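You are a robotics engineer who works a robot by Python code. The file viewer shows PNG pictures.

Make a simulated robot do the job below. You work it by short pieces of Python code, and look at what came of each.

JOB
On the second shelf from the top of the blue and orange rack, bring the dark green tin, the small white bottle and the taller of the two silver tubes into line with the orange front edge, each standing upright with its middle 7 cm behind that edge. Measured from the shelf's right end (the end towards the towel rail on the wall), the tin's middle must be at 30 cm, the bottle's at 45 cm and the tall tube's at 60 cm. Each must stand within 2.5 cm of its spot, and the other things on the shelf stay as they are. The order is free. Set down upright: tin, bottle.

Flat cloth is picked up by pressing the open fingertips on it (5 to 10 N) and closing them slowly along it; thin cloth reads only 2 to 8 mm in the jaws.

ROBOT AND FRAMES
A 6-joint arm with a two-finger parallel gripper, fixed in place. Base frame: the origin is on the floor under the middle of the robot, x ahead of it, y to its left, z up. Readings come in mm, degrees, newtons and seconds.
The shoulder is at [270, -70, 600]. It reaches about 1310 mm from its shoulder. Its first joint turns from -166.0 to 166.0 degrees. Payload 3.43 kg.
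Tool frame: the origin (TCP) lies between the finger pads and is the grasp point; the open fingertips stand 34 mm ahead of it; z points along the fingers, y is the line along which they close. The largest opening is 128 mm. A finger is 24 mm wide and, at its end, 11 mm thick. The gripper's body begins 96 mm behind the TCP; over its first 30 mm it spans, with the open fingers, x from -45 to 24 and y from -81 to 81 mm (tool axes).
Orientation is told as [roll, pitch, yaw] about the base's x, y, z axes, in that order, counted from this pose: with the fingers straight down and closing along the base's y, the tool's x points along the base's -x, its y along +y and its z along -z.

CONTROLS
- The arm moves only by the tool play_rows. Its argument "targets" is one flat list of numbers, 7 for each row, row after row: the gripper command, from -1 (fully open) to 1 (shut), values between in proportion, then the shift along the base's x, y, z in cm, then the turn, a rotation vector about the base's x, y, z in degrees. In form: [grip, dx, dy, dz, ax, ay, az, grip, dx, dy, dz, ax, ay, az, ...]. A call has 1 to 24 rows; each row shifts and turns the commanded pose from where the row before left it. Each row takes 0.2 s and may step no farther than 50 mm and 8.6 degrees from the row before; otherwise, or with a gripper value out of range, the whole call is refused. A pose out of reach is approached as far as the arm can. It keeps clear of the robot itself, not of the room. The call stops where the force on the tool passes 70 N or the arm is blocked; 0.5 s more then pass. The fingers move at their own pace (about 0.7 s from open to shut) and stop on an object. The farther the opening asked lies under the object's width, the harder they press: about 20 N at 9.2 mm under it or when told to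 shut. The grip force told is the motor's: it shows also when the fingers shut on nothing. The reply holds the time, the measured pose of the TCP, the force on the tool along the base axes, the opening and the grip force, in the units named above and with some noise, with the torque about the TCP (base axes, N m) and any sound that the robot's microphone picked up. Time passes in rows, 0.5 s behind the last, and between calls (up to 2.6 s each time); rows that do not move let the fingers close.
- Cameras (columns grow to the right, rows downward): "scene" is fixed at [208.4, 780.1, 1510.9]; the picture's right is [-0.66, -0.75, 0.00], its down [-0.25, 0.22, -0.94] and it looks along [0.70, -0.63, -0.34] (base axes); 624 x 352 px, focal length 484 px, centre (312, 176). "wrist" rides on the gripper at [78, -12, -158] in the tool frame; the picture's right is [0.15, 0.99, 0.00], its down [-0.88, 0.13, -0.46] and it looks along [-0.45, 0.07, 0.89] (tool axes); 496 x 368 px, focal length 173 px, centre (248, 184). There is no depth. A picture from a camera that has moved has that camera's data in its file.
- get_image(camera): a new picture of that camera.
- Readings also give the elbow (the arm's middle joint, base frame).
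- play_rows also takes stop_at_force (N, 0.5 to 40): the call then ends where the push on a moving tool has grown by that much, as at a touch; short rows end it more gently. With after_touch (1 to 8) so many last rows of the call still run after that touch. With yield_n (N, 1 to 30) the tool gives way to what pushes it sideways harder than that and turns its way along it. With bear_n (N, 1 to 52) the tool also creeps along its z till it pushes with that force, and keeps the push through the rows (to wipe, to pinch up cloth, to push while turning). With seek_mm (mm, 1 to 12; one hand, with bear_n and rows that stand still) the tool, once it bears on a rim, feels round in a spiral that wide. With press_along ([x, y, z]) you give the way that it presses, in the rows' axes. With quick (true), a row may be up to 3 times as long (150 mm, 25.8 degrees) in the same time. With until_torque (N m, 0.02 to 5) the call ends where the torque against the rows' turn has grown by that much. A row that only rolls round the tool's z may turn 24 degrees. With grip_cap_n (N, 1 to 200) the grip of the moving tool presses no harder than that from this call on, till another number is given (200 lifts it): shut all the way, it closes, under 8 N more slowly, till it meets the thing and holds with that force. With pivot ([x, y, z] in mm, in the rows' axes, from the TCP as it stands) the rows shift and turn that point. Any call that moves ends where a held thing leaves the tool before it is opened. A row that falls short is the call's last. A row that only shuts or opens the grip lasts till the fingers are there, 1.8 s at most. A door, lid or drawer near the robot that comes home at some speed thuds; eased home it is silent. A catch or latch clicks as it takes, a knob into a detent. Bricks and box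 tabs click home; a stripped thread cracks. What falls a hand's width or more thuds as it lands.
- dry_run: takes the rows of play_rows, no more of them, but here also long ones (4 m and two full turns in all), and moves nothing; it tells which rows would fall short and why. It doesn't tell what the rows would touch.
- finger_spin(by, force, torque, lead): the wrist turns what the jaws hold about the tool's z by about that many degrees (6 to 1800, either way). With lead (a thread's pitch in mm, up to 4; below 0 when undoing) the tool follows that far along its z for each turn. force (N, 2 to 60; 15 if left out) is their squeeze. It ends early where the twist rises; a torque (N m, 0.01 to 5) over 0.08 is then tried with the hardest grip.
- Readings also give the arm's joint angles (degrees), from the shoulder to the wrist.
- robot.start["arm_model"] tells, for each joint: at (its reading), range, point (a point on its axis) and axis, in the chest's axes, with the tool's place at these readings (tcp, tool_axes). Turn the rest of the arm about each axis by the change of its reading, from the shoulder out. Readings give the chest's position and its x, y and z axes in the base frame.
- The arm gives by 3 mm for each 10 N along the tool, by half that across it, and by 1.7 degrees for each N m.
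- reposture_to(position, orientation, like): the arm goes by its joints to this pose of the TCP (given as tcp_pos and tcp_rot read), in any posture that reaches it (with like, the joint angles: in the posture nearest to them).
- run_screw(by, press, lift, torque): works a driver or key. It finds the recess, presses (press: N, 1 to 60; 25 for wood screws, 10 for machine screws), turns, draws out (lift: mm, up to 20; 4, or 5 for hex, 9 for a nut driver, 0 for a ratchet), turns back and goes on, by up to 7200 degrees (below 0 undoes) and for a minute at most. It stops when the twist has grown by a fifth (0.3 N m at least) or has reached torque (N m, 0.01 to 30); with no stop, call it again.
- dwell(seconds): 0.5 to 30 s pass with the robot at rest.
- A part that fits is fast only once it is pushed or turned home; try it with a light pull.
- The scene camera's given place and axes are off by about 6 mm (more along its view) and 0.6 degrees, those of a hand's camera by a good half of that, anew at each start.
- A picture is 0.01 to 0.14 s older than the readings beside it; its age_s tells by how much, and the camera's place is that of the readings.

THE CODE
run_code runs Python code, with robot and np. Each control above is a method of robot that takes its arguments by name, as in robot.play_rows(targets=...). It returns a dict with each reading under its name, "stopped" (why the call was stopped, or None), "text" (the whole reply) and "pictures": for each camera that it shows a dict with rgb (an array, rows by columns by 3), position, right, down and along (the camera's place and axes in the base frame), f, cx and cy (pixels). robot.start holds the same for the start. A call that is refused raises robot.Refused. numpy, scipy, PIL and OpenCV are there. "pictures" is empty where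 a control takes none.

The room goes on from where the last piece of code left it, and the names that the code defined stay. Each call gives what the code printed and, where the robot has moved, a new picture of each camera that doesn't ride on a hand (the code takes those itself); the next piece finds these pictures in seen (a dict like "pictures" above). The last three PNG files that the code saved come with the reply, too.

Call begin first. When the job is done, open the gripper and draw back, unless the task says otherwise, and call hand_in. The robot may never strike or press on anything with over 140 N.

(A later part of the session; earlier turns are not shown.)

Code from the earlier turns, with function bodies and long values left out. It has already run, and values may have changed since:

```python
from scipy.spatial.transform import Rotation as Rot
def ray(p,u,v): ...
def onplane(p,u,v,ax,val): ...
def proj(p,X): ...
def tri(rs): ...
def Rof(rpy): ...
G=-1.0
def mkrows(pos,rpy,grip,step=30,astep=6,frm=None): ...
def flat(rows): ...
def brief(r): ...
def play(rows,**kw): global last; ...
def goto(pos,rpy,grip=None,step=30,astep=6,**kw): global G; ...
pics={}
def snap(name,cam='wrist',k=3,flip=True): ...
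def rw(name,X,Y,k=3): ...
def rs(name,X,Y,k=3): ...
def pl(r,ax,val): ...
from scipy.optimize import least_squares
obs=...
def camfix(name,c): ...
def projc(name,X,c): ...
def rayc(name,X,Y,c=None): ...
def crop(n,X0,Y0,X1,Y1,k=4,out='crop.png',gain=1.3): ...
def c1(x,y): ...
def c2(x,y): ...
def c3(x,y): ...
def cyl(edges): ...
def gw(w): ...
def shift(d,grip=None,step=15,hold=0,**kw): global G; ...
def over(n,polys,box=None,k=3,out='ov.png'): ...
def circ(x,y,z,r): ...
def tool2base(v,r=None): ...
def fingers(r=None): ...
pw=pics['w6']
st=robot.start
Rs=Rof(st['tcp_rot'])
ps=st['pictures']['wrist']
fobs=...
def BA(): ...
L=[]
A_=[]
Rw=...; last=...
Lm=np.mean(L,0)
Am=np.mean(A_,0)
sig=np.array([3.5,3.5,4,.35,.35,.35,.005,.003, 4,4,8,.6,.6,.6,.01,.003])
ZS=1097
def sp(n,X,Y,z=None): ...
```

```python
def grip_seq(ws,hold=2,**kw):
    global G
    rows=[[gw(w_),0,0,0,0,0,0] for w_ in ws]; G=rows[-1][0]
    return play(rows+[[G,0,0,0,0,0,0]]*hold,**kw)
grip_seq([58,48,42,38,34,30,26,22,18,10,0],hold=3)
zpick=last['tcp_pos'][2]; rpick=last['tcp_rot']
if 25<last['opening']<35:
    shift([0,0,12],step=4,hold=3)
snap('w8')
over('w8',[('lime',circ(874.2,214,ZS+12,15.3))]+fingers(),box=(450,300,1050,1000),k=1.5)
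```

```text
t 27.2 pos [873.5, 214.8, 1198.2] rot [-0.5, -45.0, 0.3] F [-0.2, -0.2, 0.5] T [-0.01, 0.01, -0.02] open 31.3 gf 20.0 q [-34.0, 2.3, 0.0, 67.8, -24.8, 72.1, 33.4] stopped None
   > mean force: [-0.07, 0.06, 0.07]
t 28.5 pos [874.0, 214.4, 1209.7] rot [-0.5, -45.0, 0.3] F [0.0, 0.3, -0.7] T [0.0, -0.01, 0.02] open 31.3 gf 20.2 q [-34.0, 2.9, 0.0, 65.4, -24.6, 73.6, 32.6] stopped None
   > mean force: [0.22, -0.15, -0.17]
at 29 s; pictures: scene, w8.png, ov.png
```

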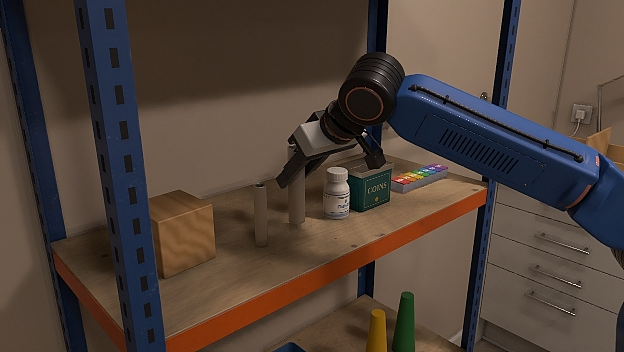

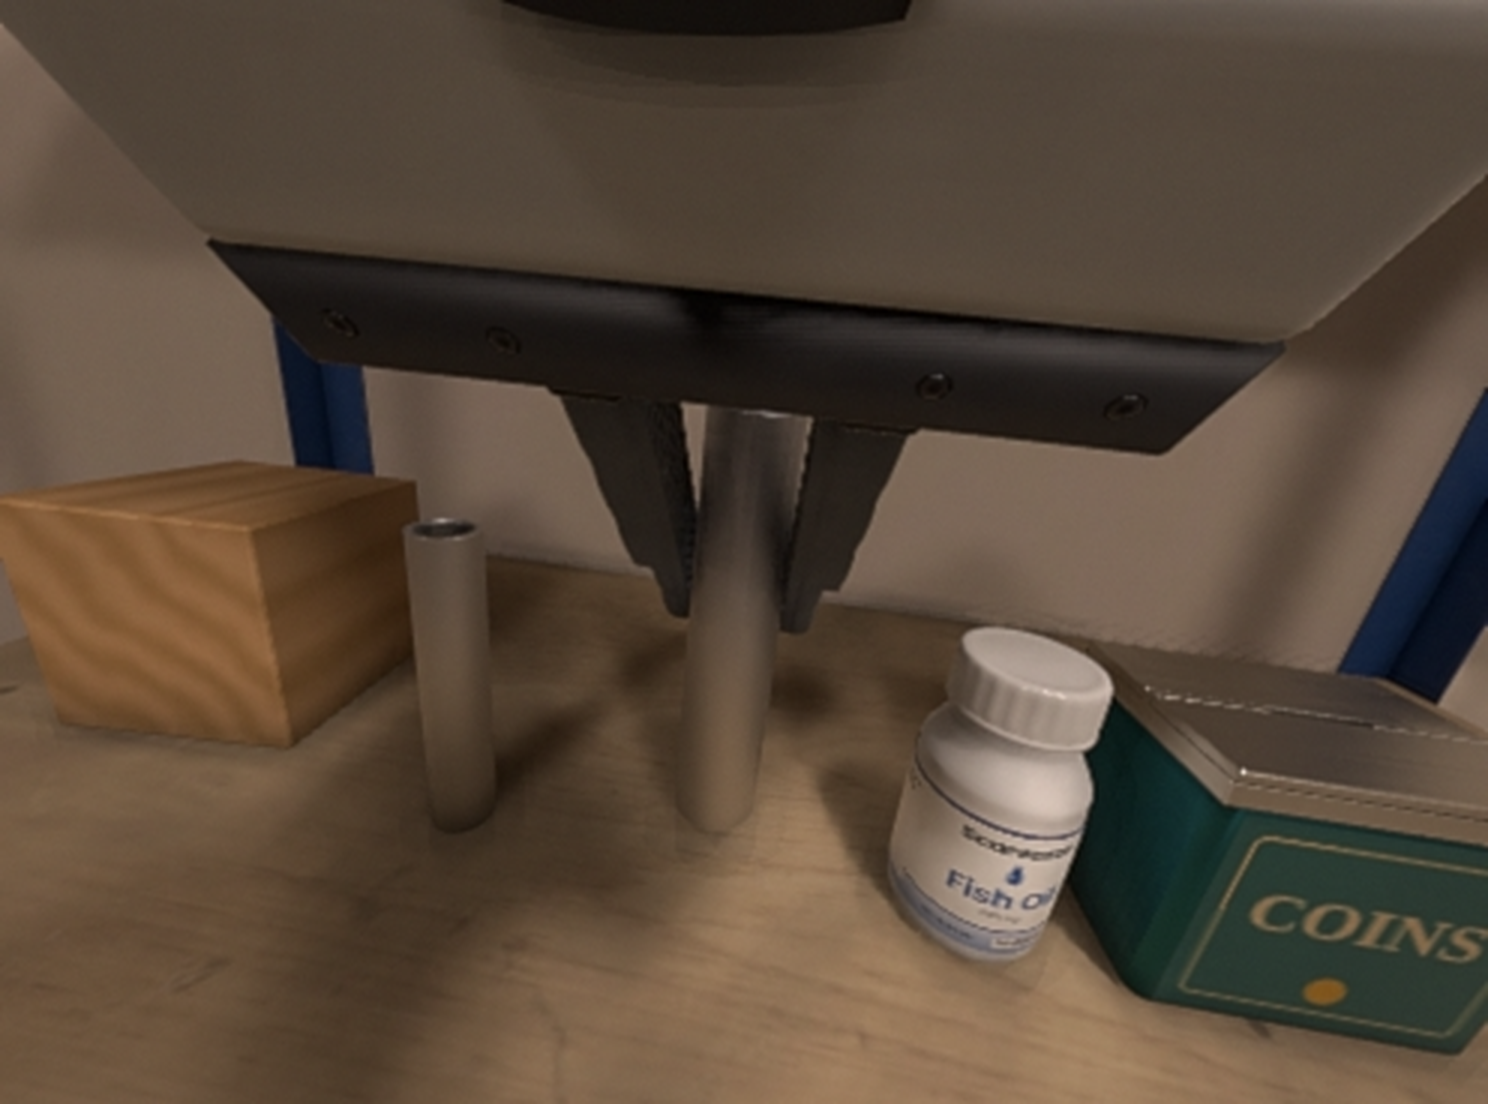

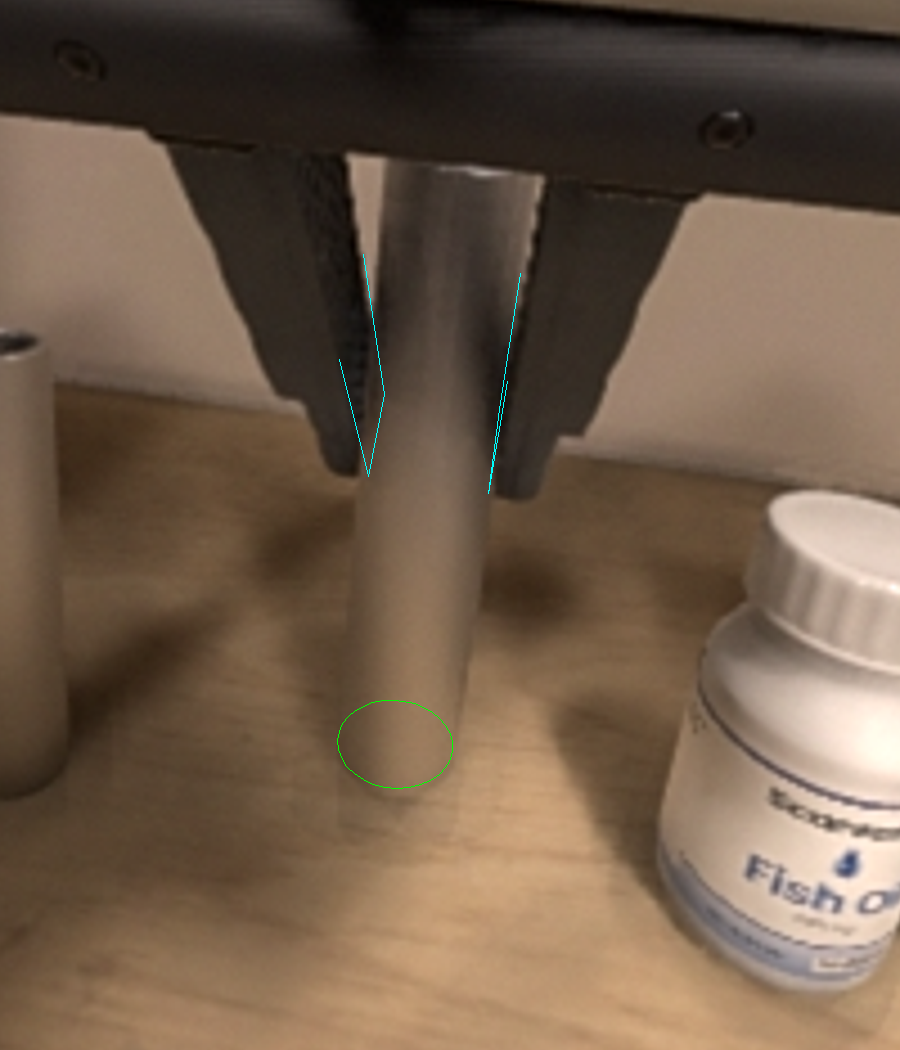

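```python
def to(p,**kw): return shift(np.array(p,float)-np.array(last['tcp_pos']),**kw)
to([785,214,1212],step=12)
to([785,307,1212],step=12)
to([802.5,307,1206],step=6,hold=2)
snap('w9')
over('w9',[('lime',circ(803,307,ZS,15.5)),('red',circ(860,309.6,1211,12))]+fingers(),box=(450,300,1050,1000),k=1.5)
```

```text
t 30.5 pos [784.6, 211.7, 1213.3] rot [-0.4, -45.0, 0.3] F [0.8, -0.2, -1.0] T [0.0, 0.02, 0.0] open 31.3 gf 20.0 q [-40.3, -4.5, 0.0, 73.1, -28.3, 75.9, 38.2] stopped None
t 32.5 pos [784.1, 308.4, 1212.5] rot [-0.2, -45.1, 0.0] F [0.1, 0.2, -0.1] T [-0.02, -0.01, 0.02] open 31.3 gf 19.5 q [-48.7, 2.3, 0.0, 66.1, -32.9, 79.9, 45.3] stopped None
t 33.8 pos [801.8, 306.8, 1205.1] rot [0.0, -45.2, 0.0] F [-0.2, -0.2, -0.5] T [-0.01, 0.01, 0.0] open 31.3 gf 19.4 q [-47.0, 3.2, 0.0, 65.9, -32.1, 78.4, 44.3] stopped None
   > mean force: [0.44, -0.21, -0.25]
at 34 s; pictures: scene, w9.png, ov.png
```

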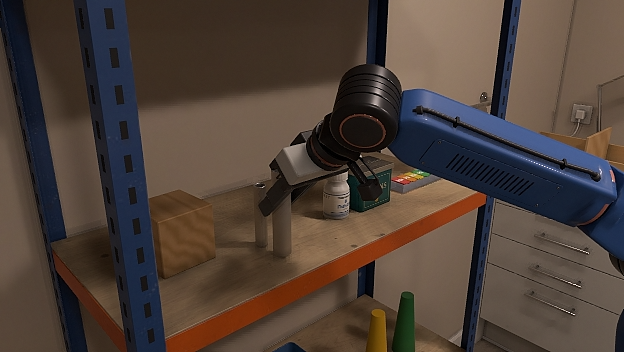

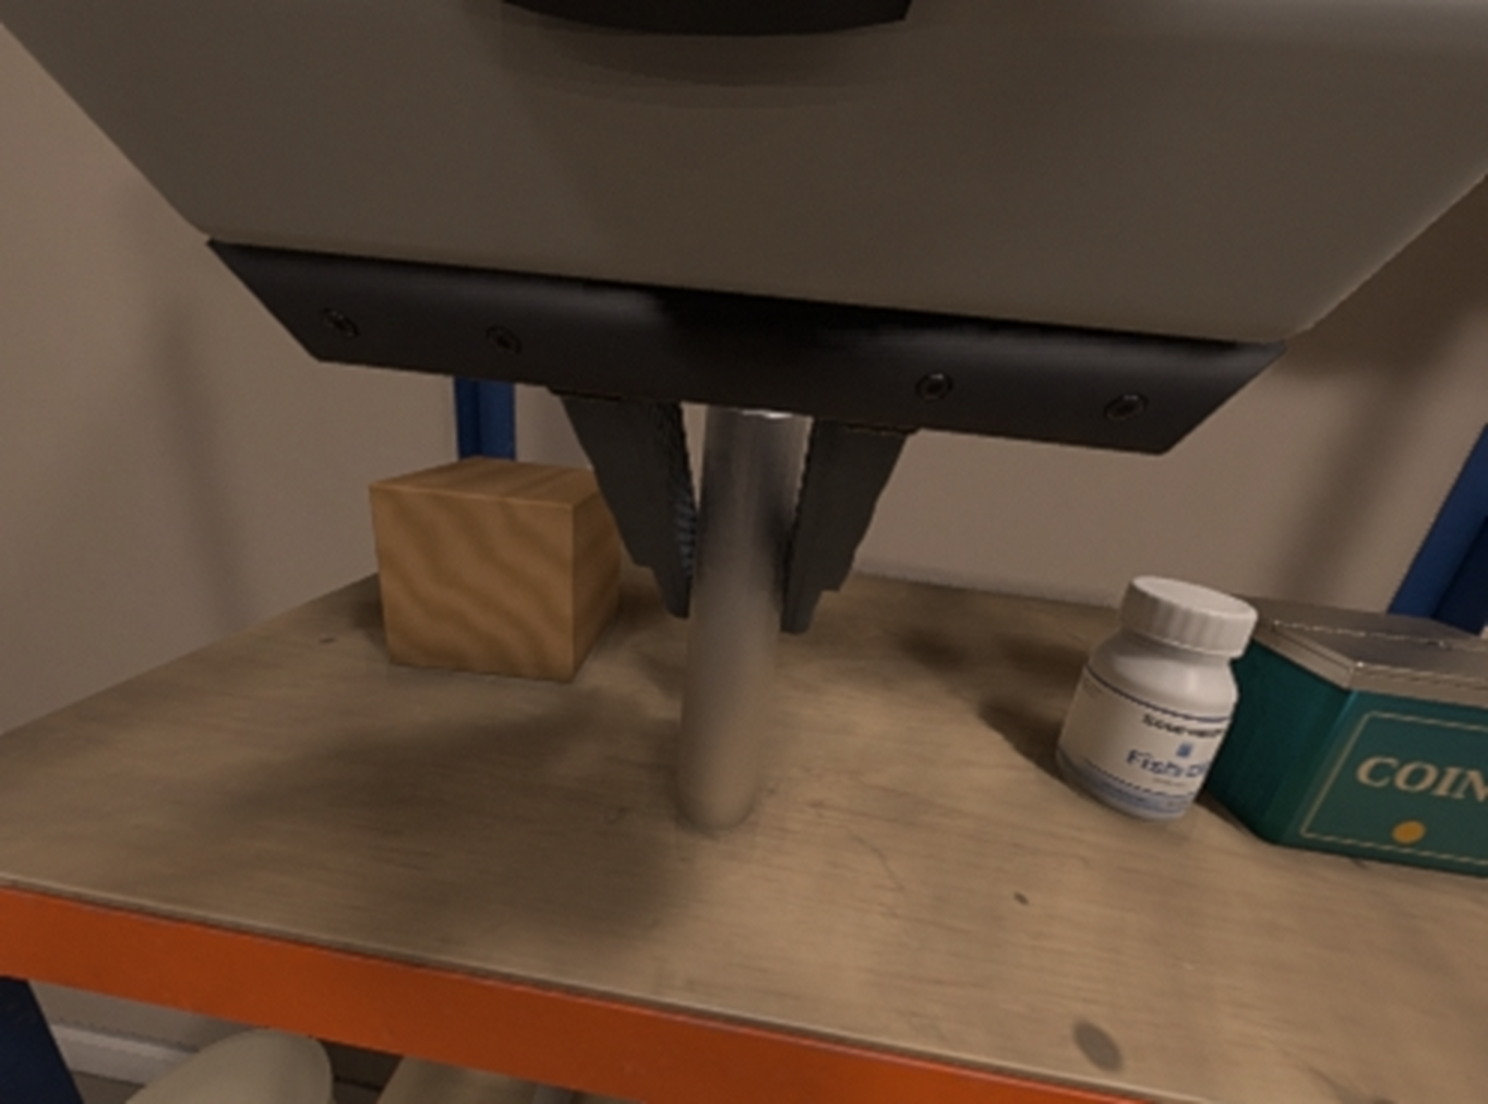

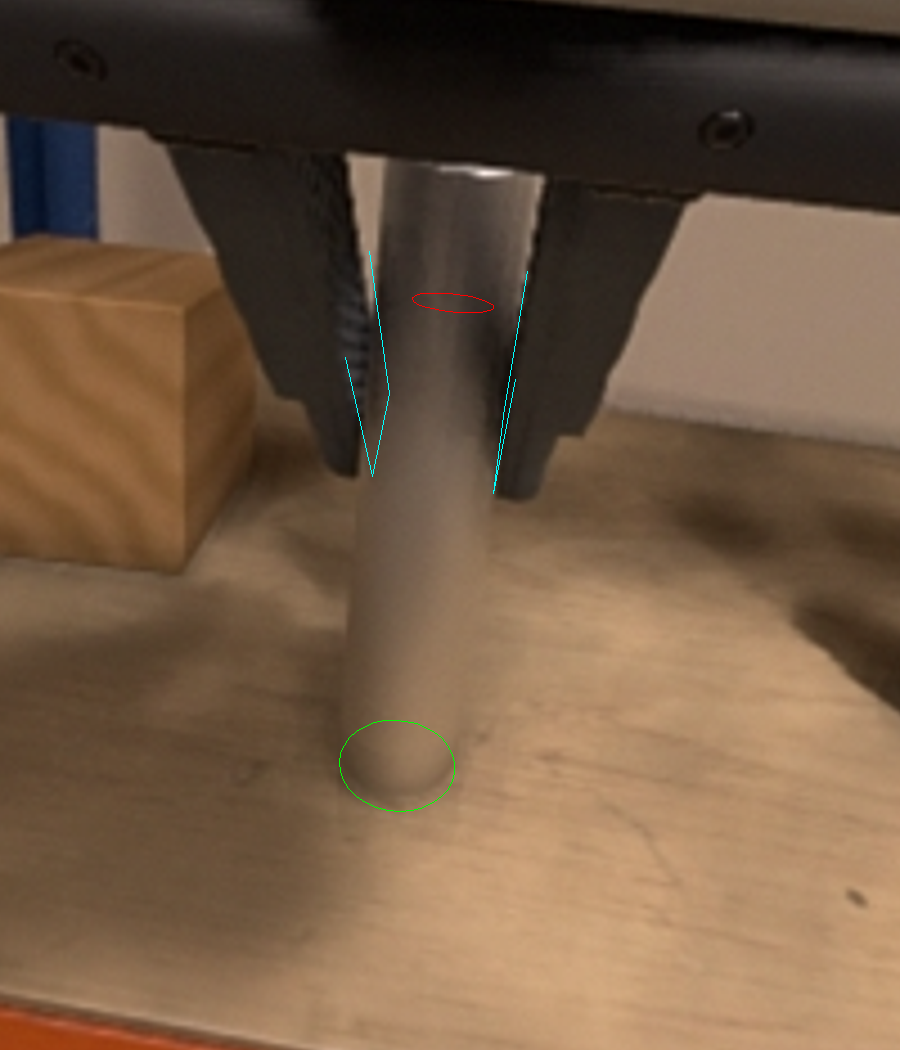

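```python
shift([0,0,-10],step=0.7,stop_at_force=2)
last=robot.dwell(seconds=1); brief(last)
```

```text
t 36.9 pos [802.1, 307.3, 1198.9] rot [-0.1, -45.1, -0.1] F [-0.2, 0.4, -1.2] T [0.01, -0.01, 0.0] open 31.3 gf 19.4 q [-47.0, 2.8, 0.0, 67.3, -32.2, 77.6, 44.8] stopped stopped in row 13: the force on the tool changed by as much as was asked; the commanded pose now lies on the row's line, as far along as the tool got
   > stopped in row 13: the force on the tool changed by as much as was asked; the commanded pose now lies on the row's line, as far along as the tool got
t 37.9 pos [802.1, 307.3, 1198.6] rot [-0.1, -45.2, 0.0] F [0.5, -0.6, -1.0] T [-0.01, -0.01, 0.01] open 31.3 gf 19.6 q [-47.0, 2.8, 0.0, 67.3, -32.2, 77.6, 44.8] stopped None
   > mean force: [-0.08, -0.23, -0.42]
at 38 s; pictures: scene
```

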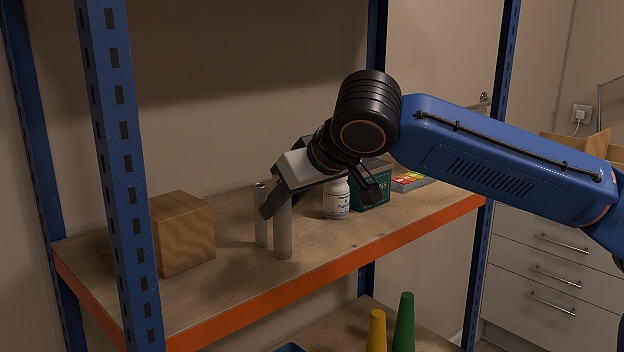

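```python
shift([0,0,-0.6],step=0.3,hold=4)
grip_seq([20,24,27,30,33,36,40,46,54,62],hold=3)
snap('w10')
over('w10',[('lime',circ(803,307,ZS,15.5))]+fingers(),box=(450,300,1050,1000),k=1.5)
```

```text
t 39.2 pos [801.8, 307.3, 1198.6] rot [-0.1, -45.3, 0.0] F [1.0, -0.6, 2.6] T [-0.01, -0.06, 0.0] open 31.3 gf 19.7 q [-47.0, 2.7, 0.0, 67.5, -32.3, 77.5, 44.8] stopped None
   > mean force: [1.14, 0.19, 2.7]
t 43.4 pos [801.9, 306.0, 1199.0] rot [0.0, -45.0, -0.2] F [-0.2, -0.4, 0.7] T [-0.01, -0.01, 0.01] open 61.6 gf 0.1 q [-46.9, 2.7, 0.0, 67.4, -32.0, 77.5, 44.8] stopped None
   > mean force: [0.26, 0.05, 0.72]
at 43 s; pictures: scene, w10.png, ov.png
```

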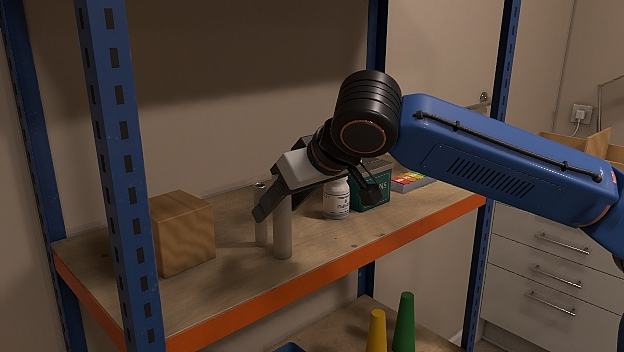

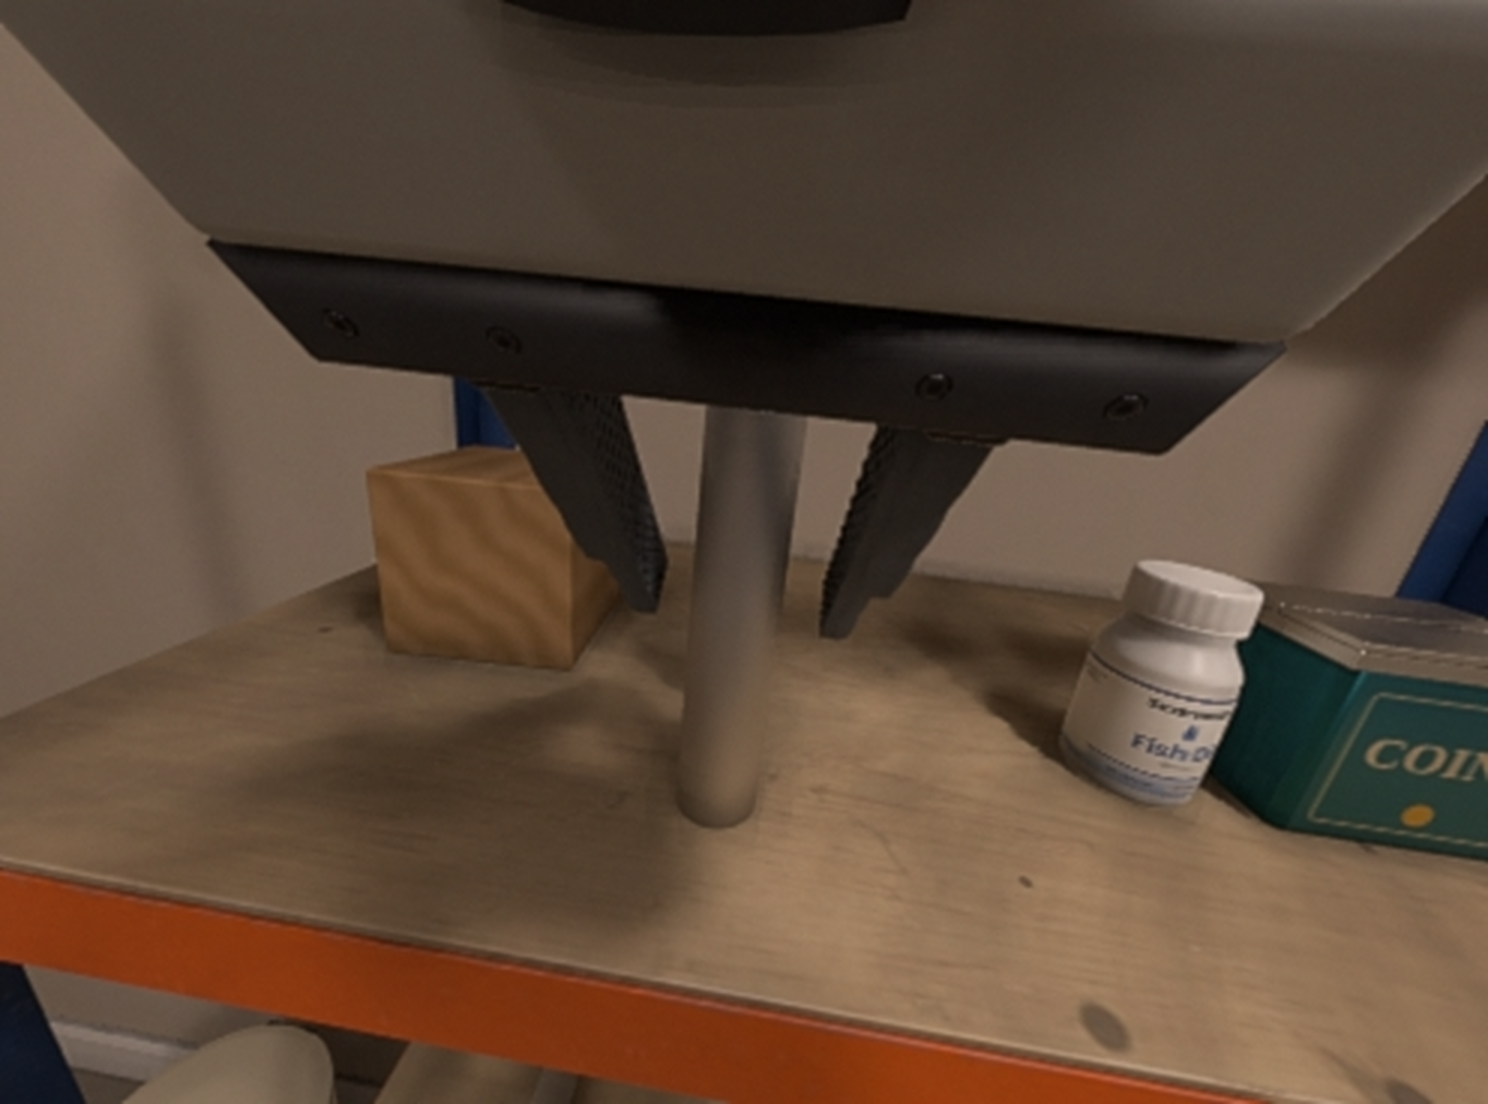

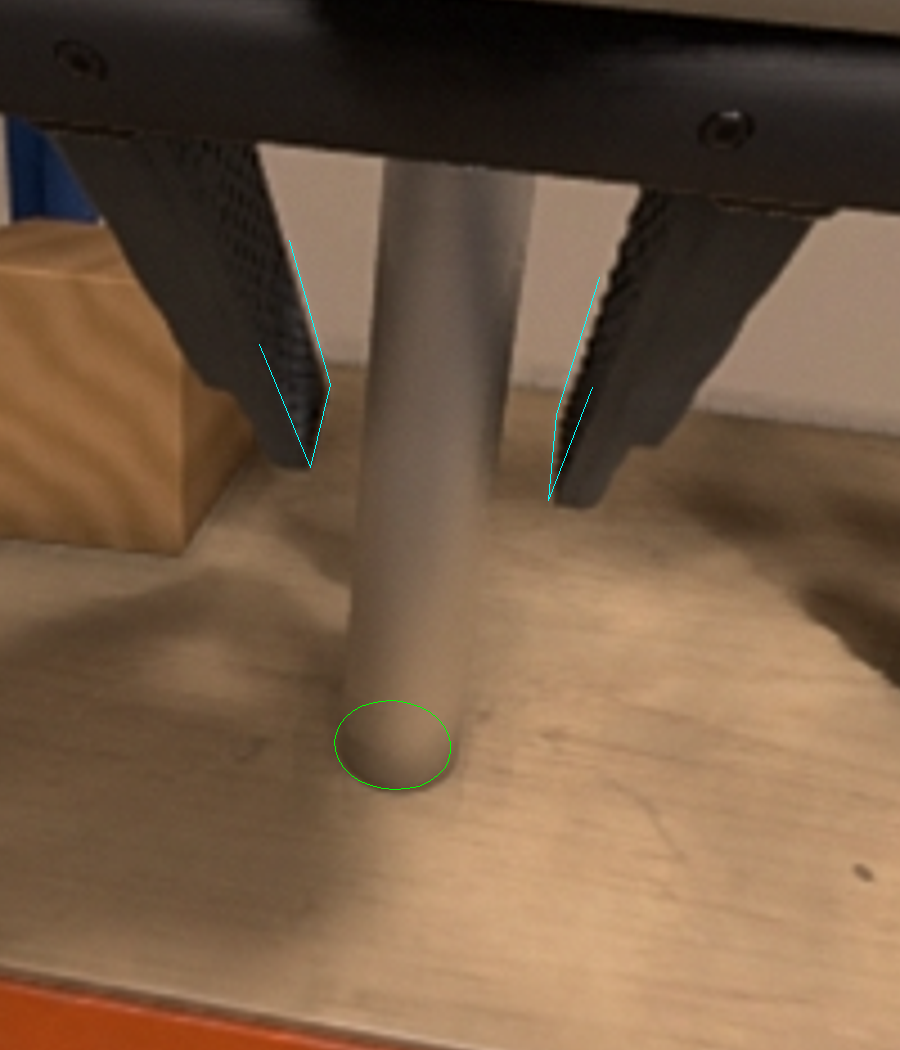

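```python
shift([-80,0,80],step=8)
am=robot.start['arm_model']; CH=np.array(robot.start['chest position']); CA=np.array(robot.start['chest axes']).T
def fk(q):
    T=np.eye(4); pts=[]
    for i in range(7):
        a=np.array(am['axis'][i]); p=np.array(am['point'][i])
        pts.append((T@np.r_[p,1])[:3])
        if np.linalg.norm(a)<.5: continue
        Ri=Rot.from_rotvec(a/np.linalg.norm(a)*(q[i]-am['at'][i]),degrees=True).as_matrix()
        Ti=np.eye(4);Ti[:3,:3]=Ri;Ti[:3,3]=p-Ri@p;T=T@Ti
    return CH+CA@(T@np.r_[am['tcp'],1])[:3], CA@T[:3,:3]@np.array(am['tool_axes']).T, [CH+CA@p for p in pts]
print(fk(last['joint angles'])[:2],last['tcp_pos'])
def ik(pos,rpy,q0=None):
    q0=np.array(last['joint angles'] if q0 is None else q0,float); Rt=Rof(rpy)
    def res(q):
        p,R,_=fk(q); return np.r_[p-pos,Rot.from_matrix(R@Rt.T).as_rotvec()*300,q[2]]
    s=least_squares(res,q0); return s.x,np.abs(s.fun).max(),fk(s.x)[2]
for pos,rpy in [([860,120,1150],[0,0,90]),([860,120,1150],[0,-15,90]),([860,120,1150],[0,-25,90]),([860,120,1150],[0,-20,75]),([860,120,1150],[0,-25,-60]),([860,120,1150],[0,15,-90]),([803,157,1160],[0,-15,90]),([803,157,1160],[0,-25,90]),([860,120,1240],[0,-25,90]),([860,120,1150],[0,-30,-70])]:
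    q,e,pts=ik(pos,rpy); print(pos,rpy,q,round(e,2),'elbow',pts[3],'wrist',pts[5])
```

```text
t 46.7 pos [722.2, 307.0, 1277.6] rot [0.1, -45.0, -0.2] F [-0.1, -1.0, 0.0] T [-0.04, -0.03, -0.04] open 61.6 gf 0.0 q [-54.1, 2.3, 0.0, 57.1, -35.0, 89.9, 44.4] stopped None
(array([ 720.9,  307.3, 1280.8]), array([[-0.7,  0. ,  0.7],
       [ 0. ,  1. ,  0. ],
       [-0.7,  0. , -0.7]])) [722.2, 307.0, 1277.6]
[860, 120, 1150] [0, 0, 90] [-17.9  16.7   0.   45.7  -0.  117.5 -72.1] 0.0 elbow [ 468.1   -6.2 1136. ] wrist [ 859.9  120.  1401. ]
[860, 120, 1150] [0, -15, 90] [-12.   13.7  -0.   51.3  15.7 111.  -71.8] 0.0 elbow [ 446.1  -32.7 1146.1] wrist [ 859.9   55.1 1392.5]
[860, 120, 1150] [0, -25, 90] [ -8.1  11.8   0.   56.   25.9 106.7 -73.1] 0.0 elbow [ 429.8  -47.3 1151.8] wrist [ 859.9   14.  1377.5]
[860, 120, 1150] [0, -20, 75] [-10.7  10.1   0.   57.1  18.4 103.1 -58.6] 0.0 elbow [ 412.8  -43.1 1156.3] wrist [ 837.7   37.1 1385.9]
[860, 120, 1150] [0, -25, -60] [-27.7  13.1  -0.   54.2 -26.6 109.5  78. ] 0.0 elbow [ 424.    10.7 1148. ] wrist [ 806.9  211.7 1377.5]
[860, 120, 1150] [0, 15, -90] [-12.   13.7  -0.   51.3  15.7 111.  108.1] 0.0 elbow [ 446.   -32.7 1146.1] wrist [ 859.9   54.9 1392.4]
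[803, 157, 1160] [0, -15, 90] [-16.9   8.8   0.   56.8  15.2 109.4 -67.4] 0.0 elbow [ 396.2  -31.6 1159.6] wrist [ 802.9   92.1 1402.5]
[803, 157, 1160] [0, -25, 90] [-12.8   6.6   0.   61.5  25.2 104.5 -69.2] 0.0 elbow [ 378.   -45.5 1164.2] wrist [ 802.9   51.  1387.5]
[860, 120, 1240] [0, -25, 90] [ -8.1  22.   -0.   27.1  30.  123.2 -63.5] 0.0 elbow [ 524.1  -33.8 1114.5] wrist [ 859.9   13.9 1467.5]
[860, 120, 1150] [0, -30, -70] [-29.4  15.2   0.   52.6 -32.6 113.8  86.3] 0.0 elbow [ 438.5   24.7 1141.5] wrist [ 817.   237.8 1367.4]
at 47 s; pictures: scene
```

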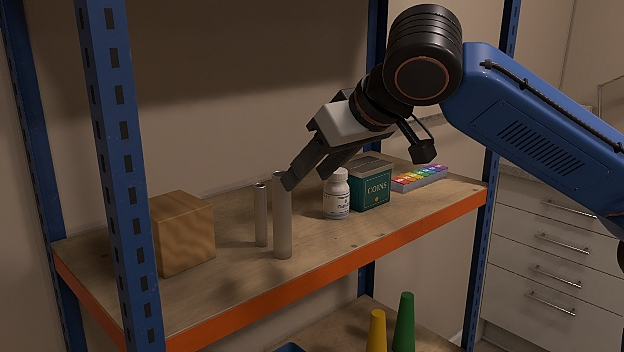

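```python
RB=[0,-22,90]
way=[([660,195,1230],[0,-45,0]),([660,195,1180],RB),([860,195,1152],RB),([860,120,1148],RB),([860,120,1162],RB),([803,157,1162],RB),([803,230,1170],RB)]
frm=(last['tcp_pos'],last['tcp_rot']); rows=[]
for p_,r_ in way:
    rows+=mkrows(p_,r_,G,step=120,astep=25,frm=frm); frm=(p_,r_); print(ik(p_,r_)[0])
print(len(rows),robot.dry_run(targets=flat(rows))['text'])
goto(*way[0],gw(84),step=20)
goto(*way[1],step=20,astep=5)
snap('w11')
```

```text
[-51.3 -13.3   0.   79.3 -33.7  83.3  45.9]
[-23.7  -4.7  -0.   70.9  20.7 103.7 -59.6]
[-16.2  14.6   0.   51.1  22.  106.6 -66. ]
[ -9.3  12.2   0.   55.   22.8 107.7 -72.8]
[ -9.3  13.2  -0.   51.7  23.1 109.8 -71.8]
[-14.    7.4  -0.   59.6  22.2 106.2 -68.4]
[-21.1  10.5   0.   54.4  21.3 105.7 -61.3]
12 every row is in reach
t 48.6 pos [661.3, 193.5, 1228.9] rot [-0.3, -44.9, 0.3] F [0.3, 0.9, 0.3] T [0.01, -0.01, 0.01] open 84.0 gf 0.0 q [-51.4, -13.2, 0.0, 79.0, -33.9, 83.6, 45.6] stopped None
t 52.9 pos [658.1, 195.6, 1179.4] rot [-0.1, -22.5, 89.8] F [-0.6, -1.0, -0.4] T [0.02, -0.02, -0.01] open 84.0 gf 0.1 q [-23.8, -4.9, 0.0, 70.8, 21.0, 103.5, -59.2] stopped None
at 53 s; pictures: scene, w11.png
```

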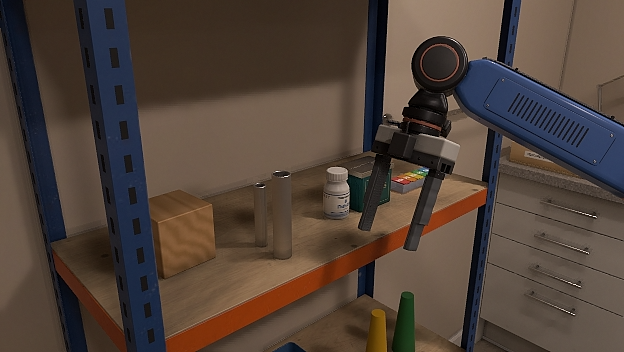

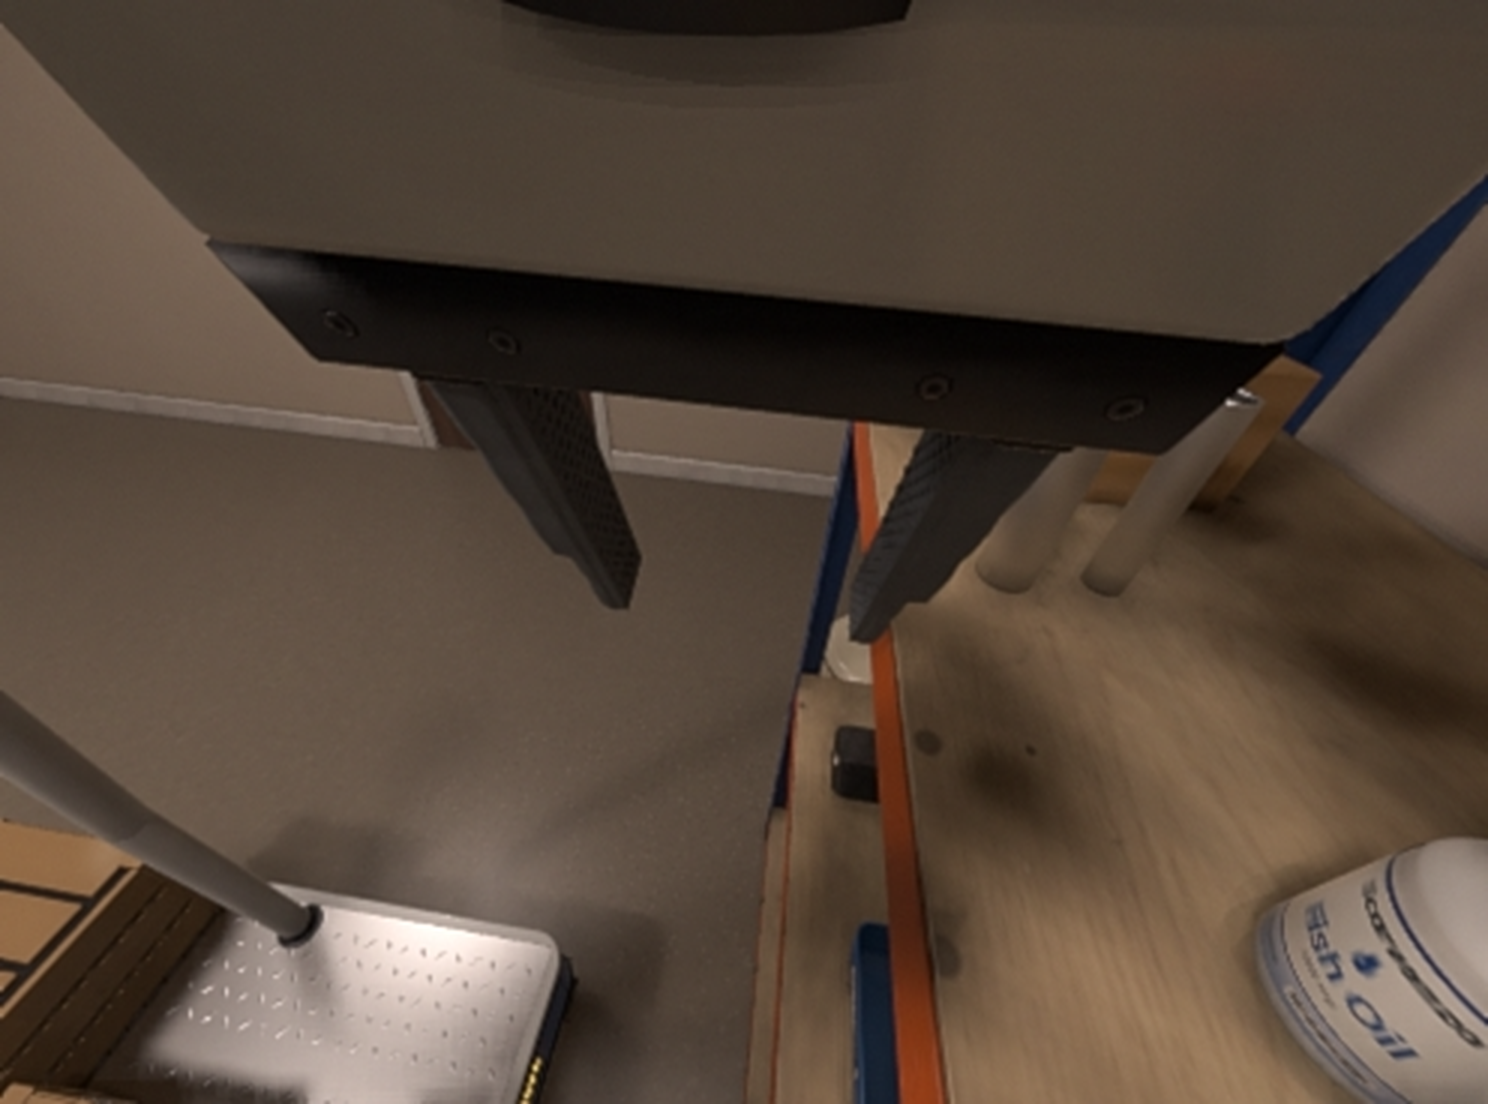

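```python
goto([740,200,1170],RB,step=15)
goto([860,200,1162],RB,step=10,stop_at_force=4)
snap('w12')
BX,BY=859.7,119.8
over('w12',[('lime',circ(BX,BY,1195.7,21.5)),('lime',circ(BX,BY,ZS,27)),('lime',circ(BX,BY,1160,27)),('red',circ(803,157,ZS,27))]+fingers(),k=1)
```

```text
t 54.5 pos [740.6, 200.1, 1171.1] rot [0.2, -21.7, 89.7] F [-0.3, -0.9, -0.5] T [0.02, 0.0, 0.02] open 84.0 gf 0.1 q [-20.8, 2.8, 0.0, 63.7, 21.0, 104.6, -62.1] stopped None
t 59.8 pos [859.1, 200.2, 1159.6] rot [-0.2, -22.1, 90.4] F [-0.5, 0.1, 0.2] T [0.0, -0.04, 0.0] open 84.0 gf 0.1 q [-16.7, 15.3, 0.0, 48.4, 22.3, 108.1, -65.2] stopped None
at 60 s; pictures: scene, w12.png, ov.png
```

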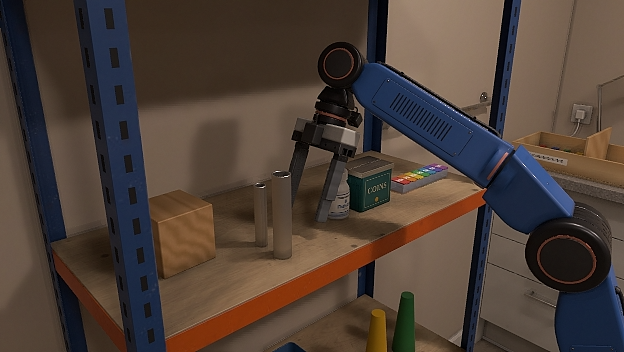

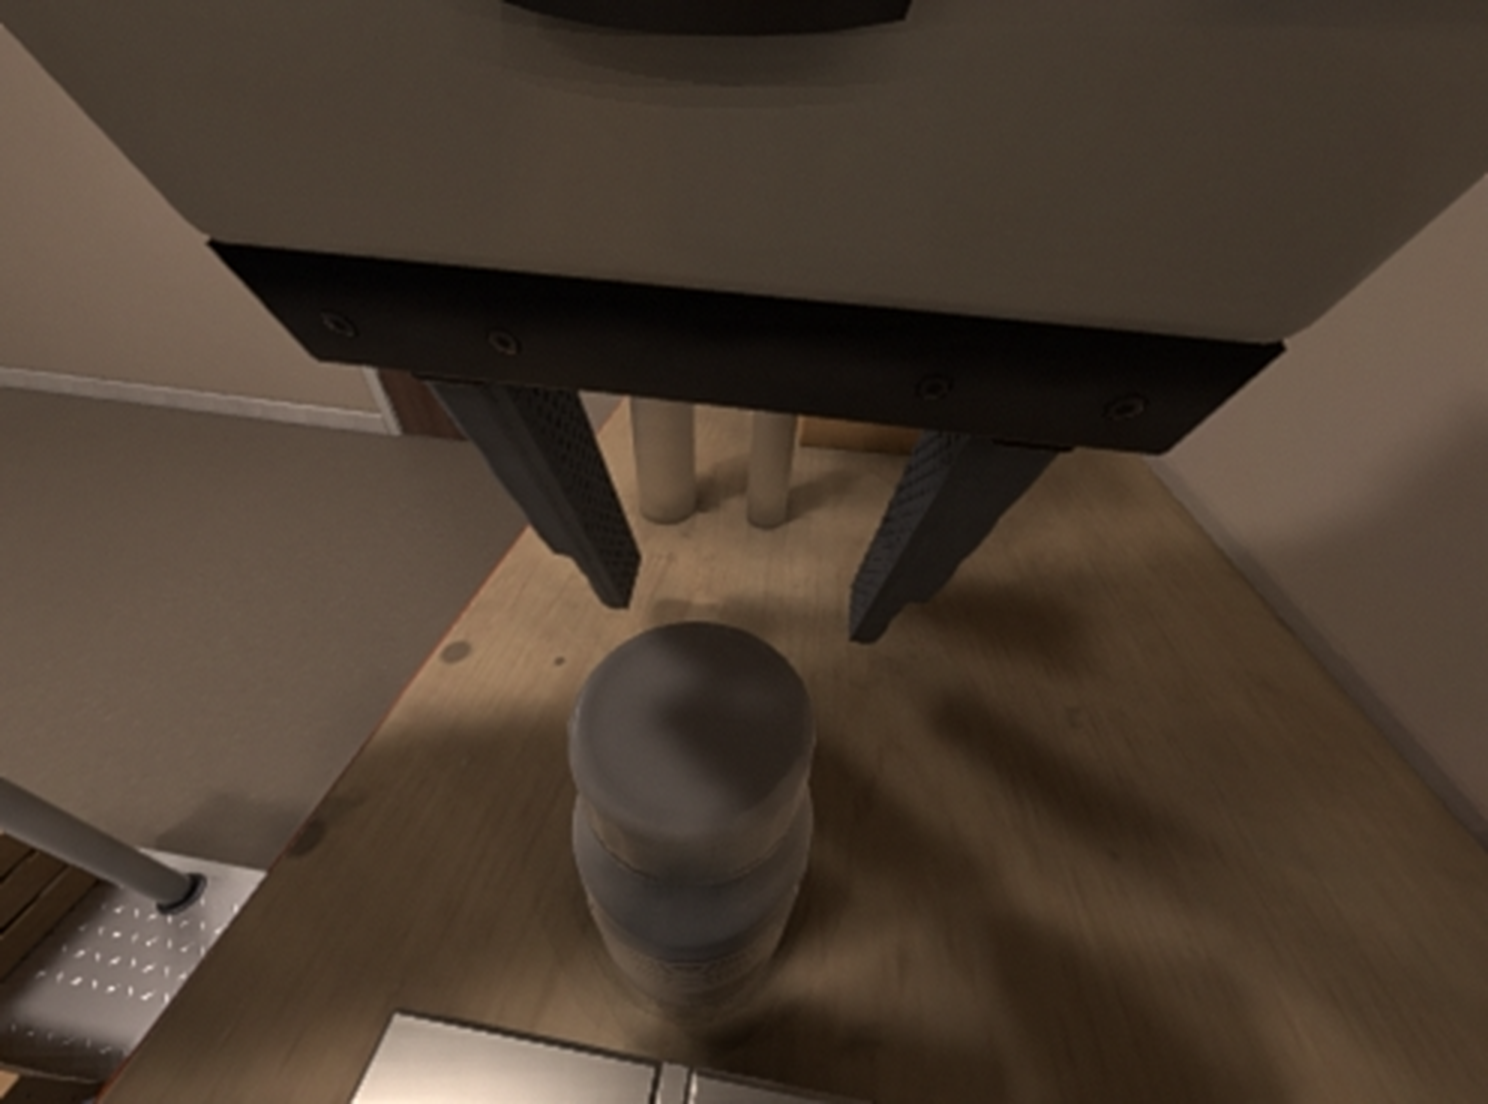

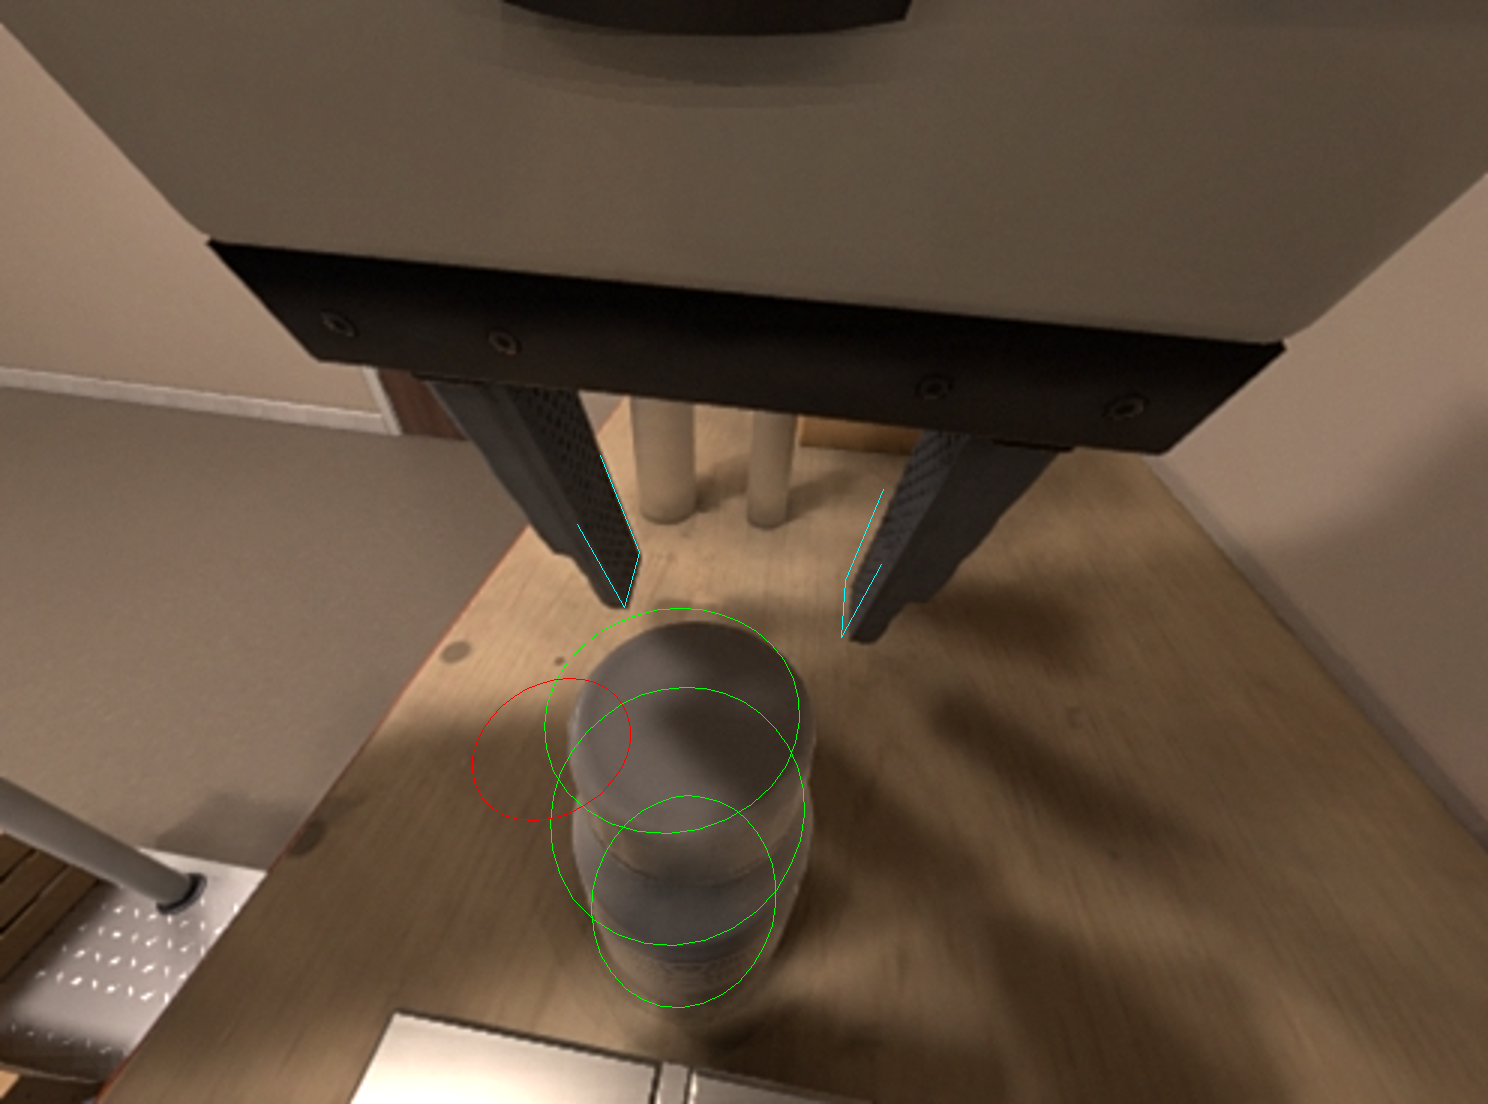

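```python
print([pl(rayc('w12',*uv),2,1186) for uv in [(397,1011),(655,1062),(690,1068),(352,1100)]])
goto([862.5,185,1148],RB,step=6)
goto([862.5,120,1146],RB,step=6,stop_at_force=3)
snap('w13')
BX,BY=862.5,119
over('w13',[('lime',circ(BX,BY,1195.7,21.5)),('lime',circ(BX,BY,ZS,27)),('lime',circ(BX,BY,1146,27))]+fingers(),box=(400,300,1100,1000),k=1.5)
```

```text
[array([ 834.5,   76.4, 1186. ]), array([ 867.5,   76.7, 1186. ]), array([ 871.8,   76.8, 1186. ]), array([ 834.3,   68.7, 1186. ])]
t 61.1 pos [862.2, 187.1, 1148.4] rot [0.0, -22.1, 89.8] F [-0.3, -0.2, 0.3] T [0.01, -0.01, -0.02] open 84.0 gf 0.0 q [-15.3, 14.3, 0.0, 51.6, 22.3, 106.6, -66.8] stopped None
t 64.1 pos [862.1, 118.4, 1147.6] rot [-0.1, -21.6, 90.0] F [0.1, -0.9, 0.2] T [-0.01, 0.01, -0.02] open 84.0 gf 0.1 q [-9.3, 12.5, 0.0, 54.2, 22.4, 108.1, -72.6] stopped None
at 64 s; pictures: scene, w13.png, ov.png
```

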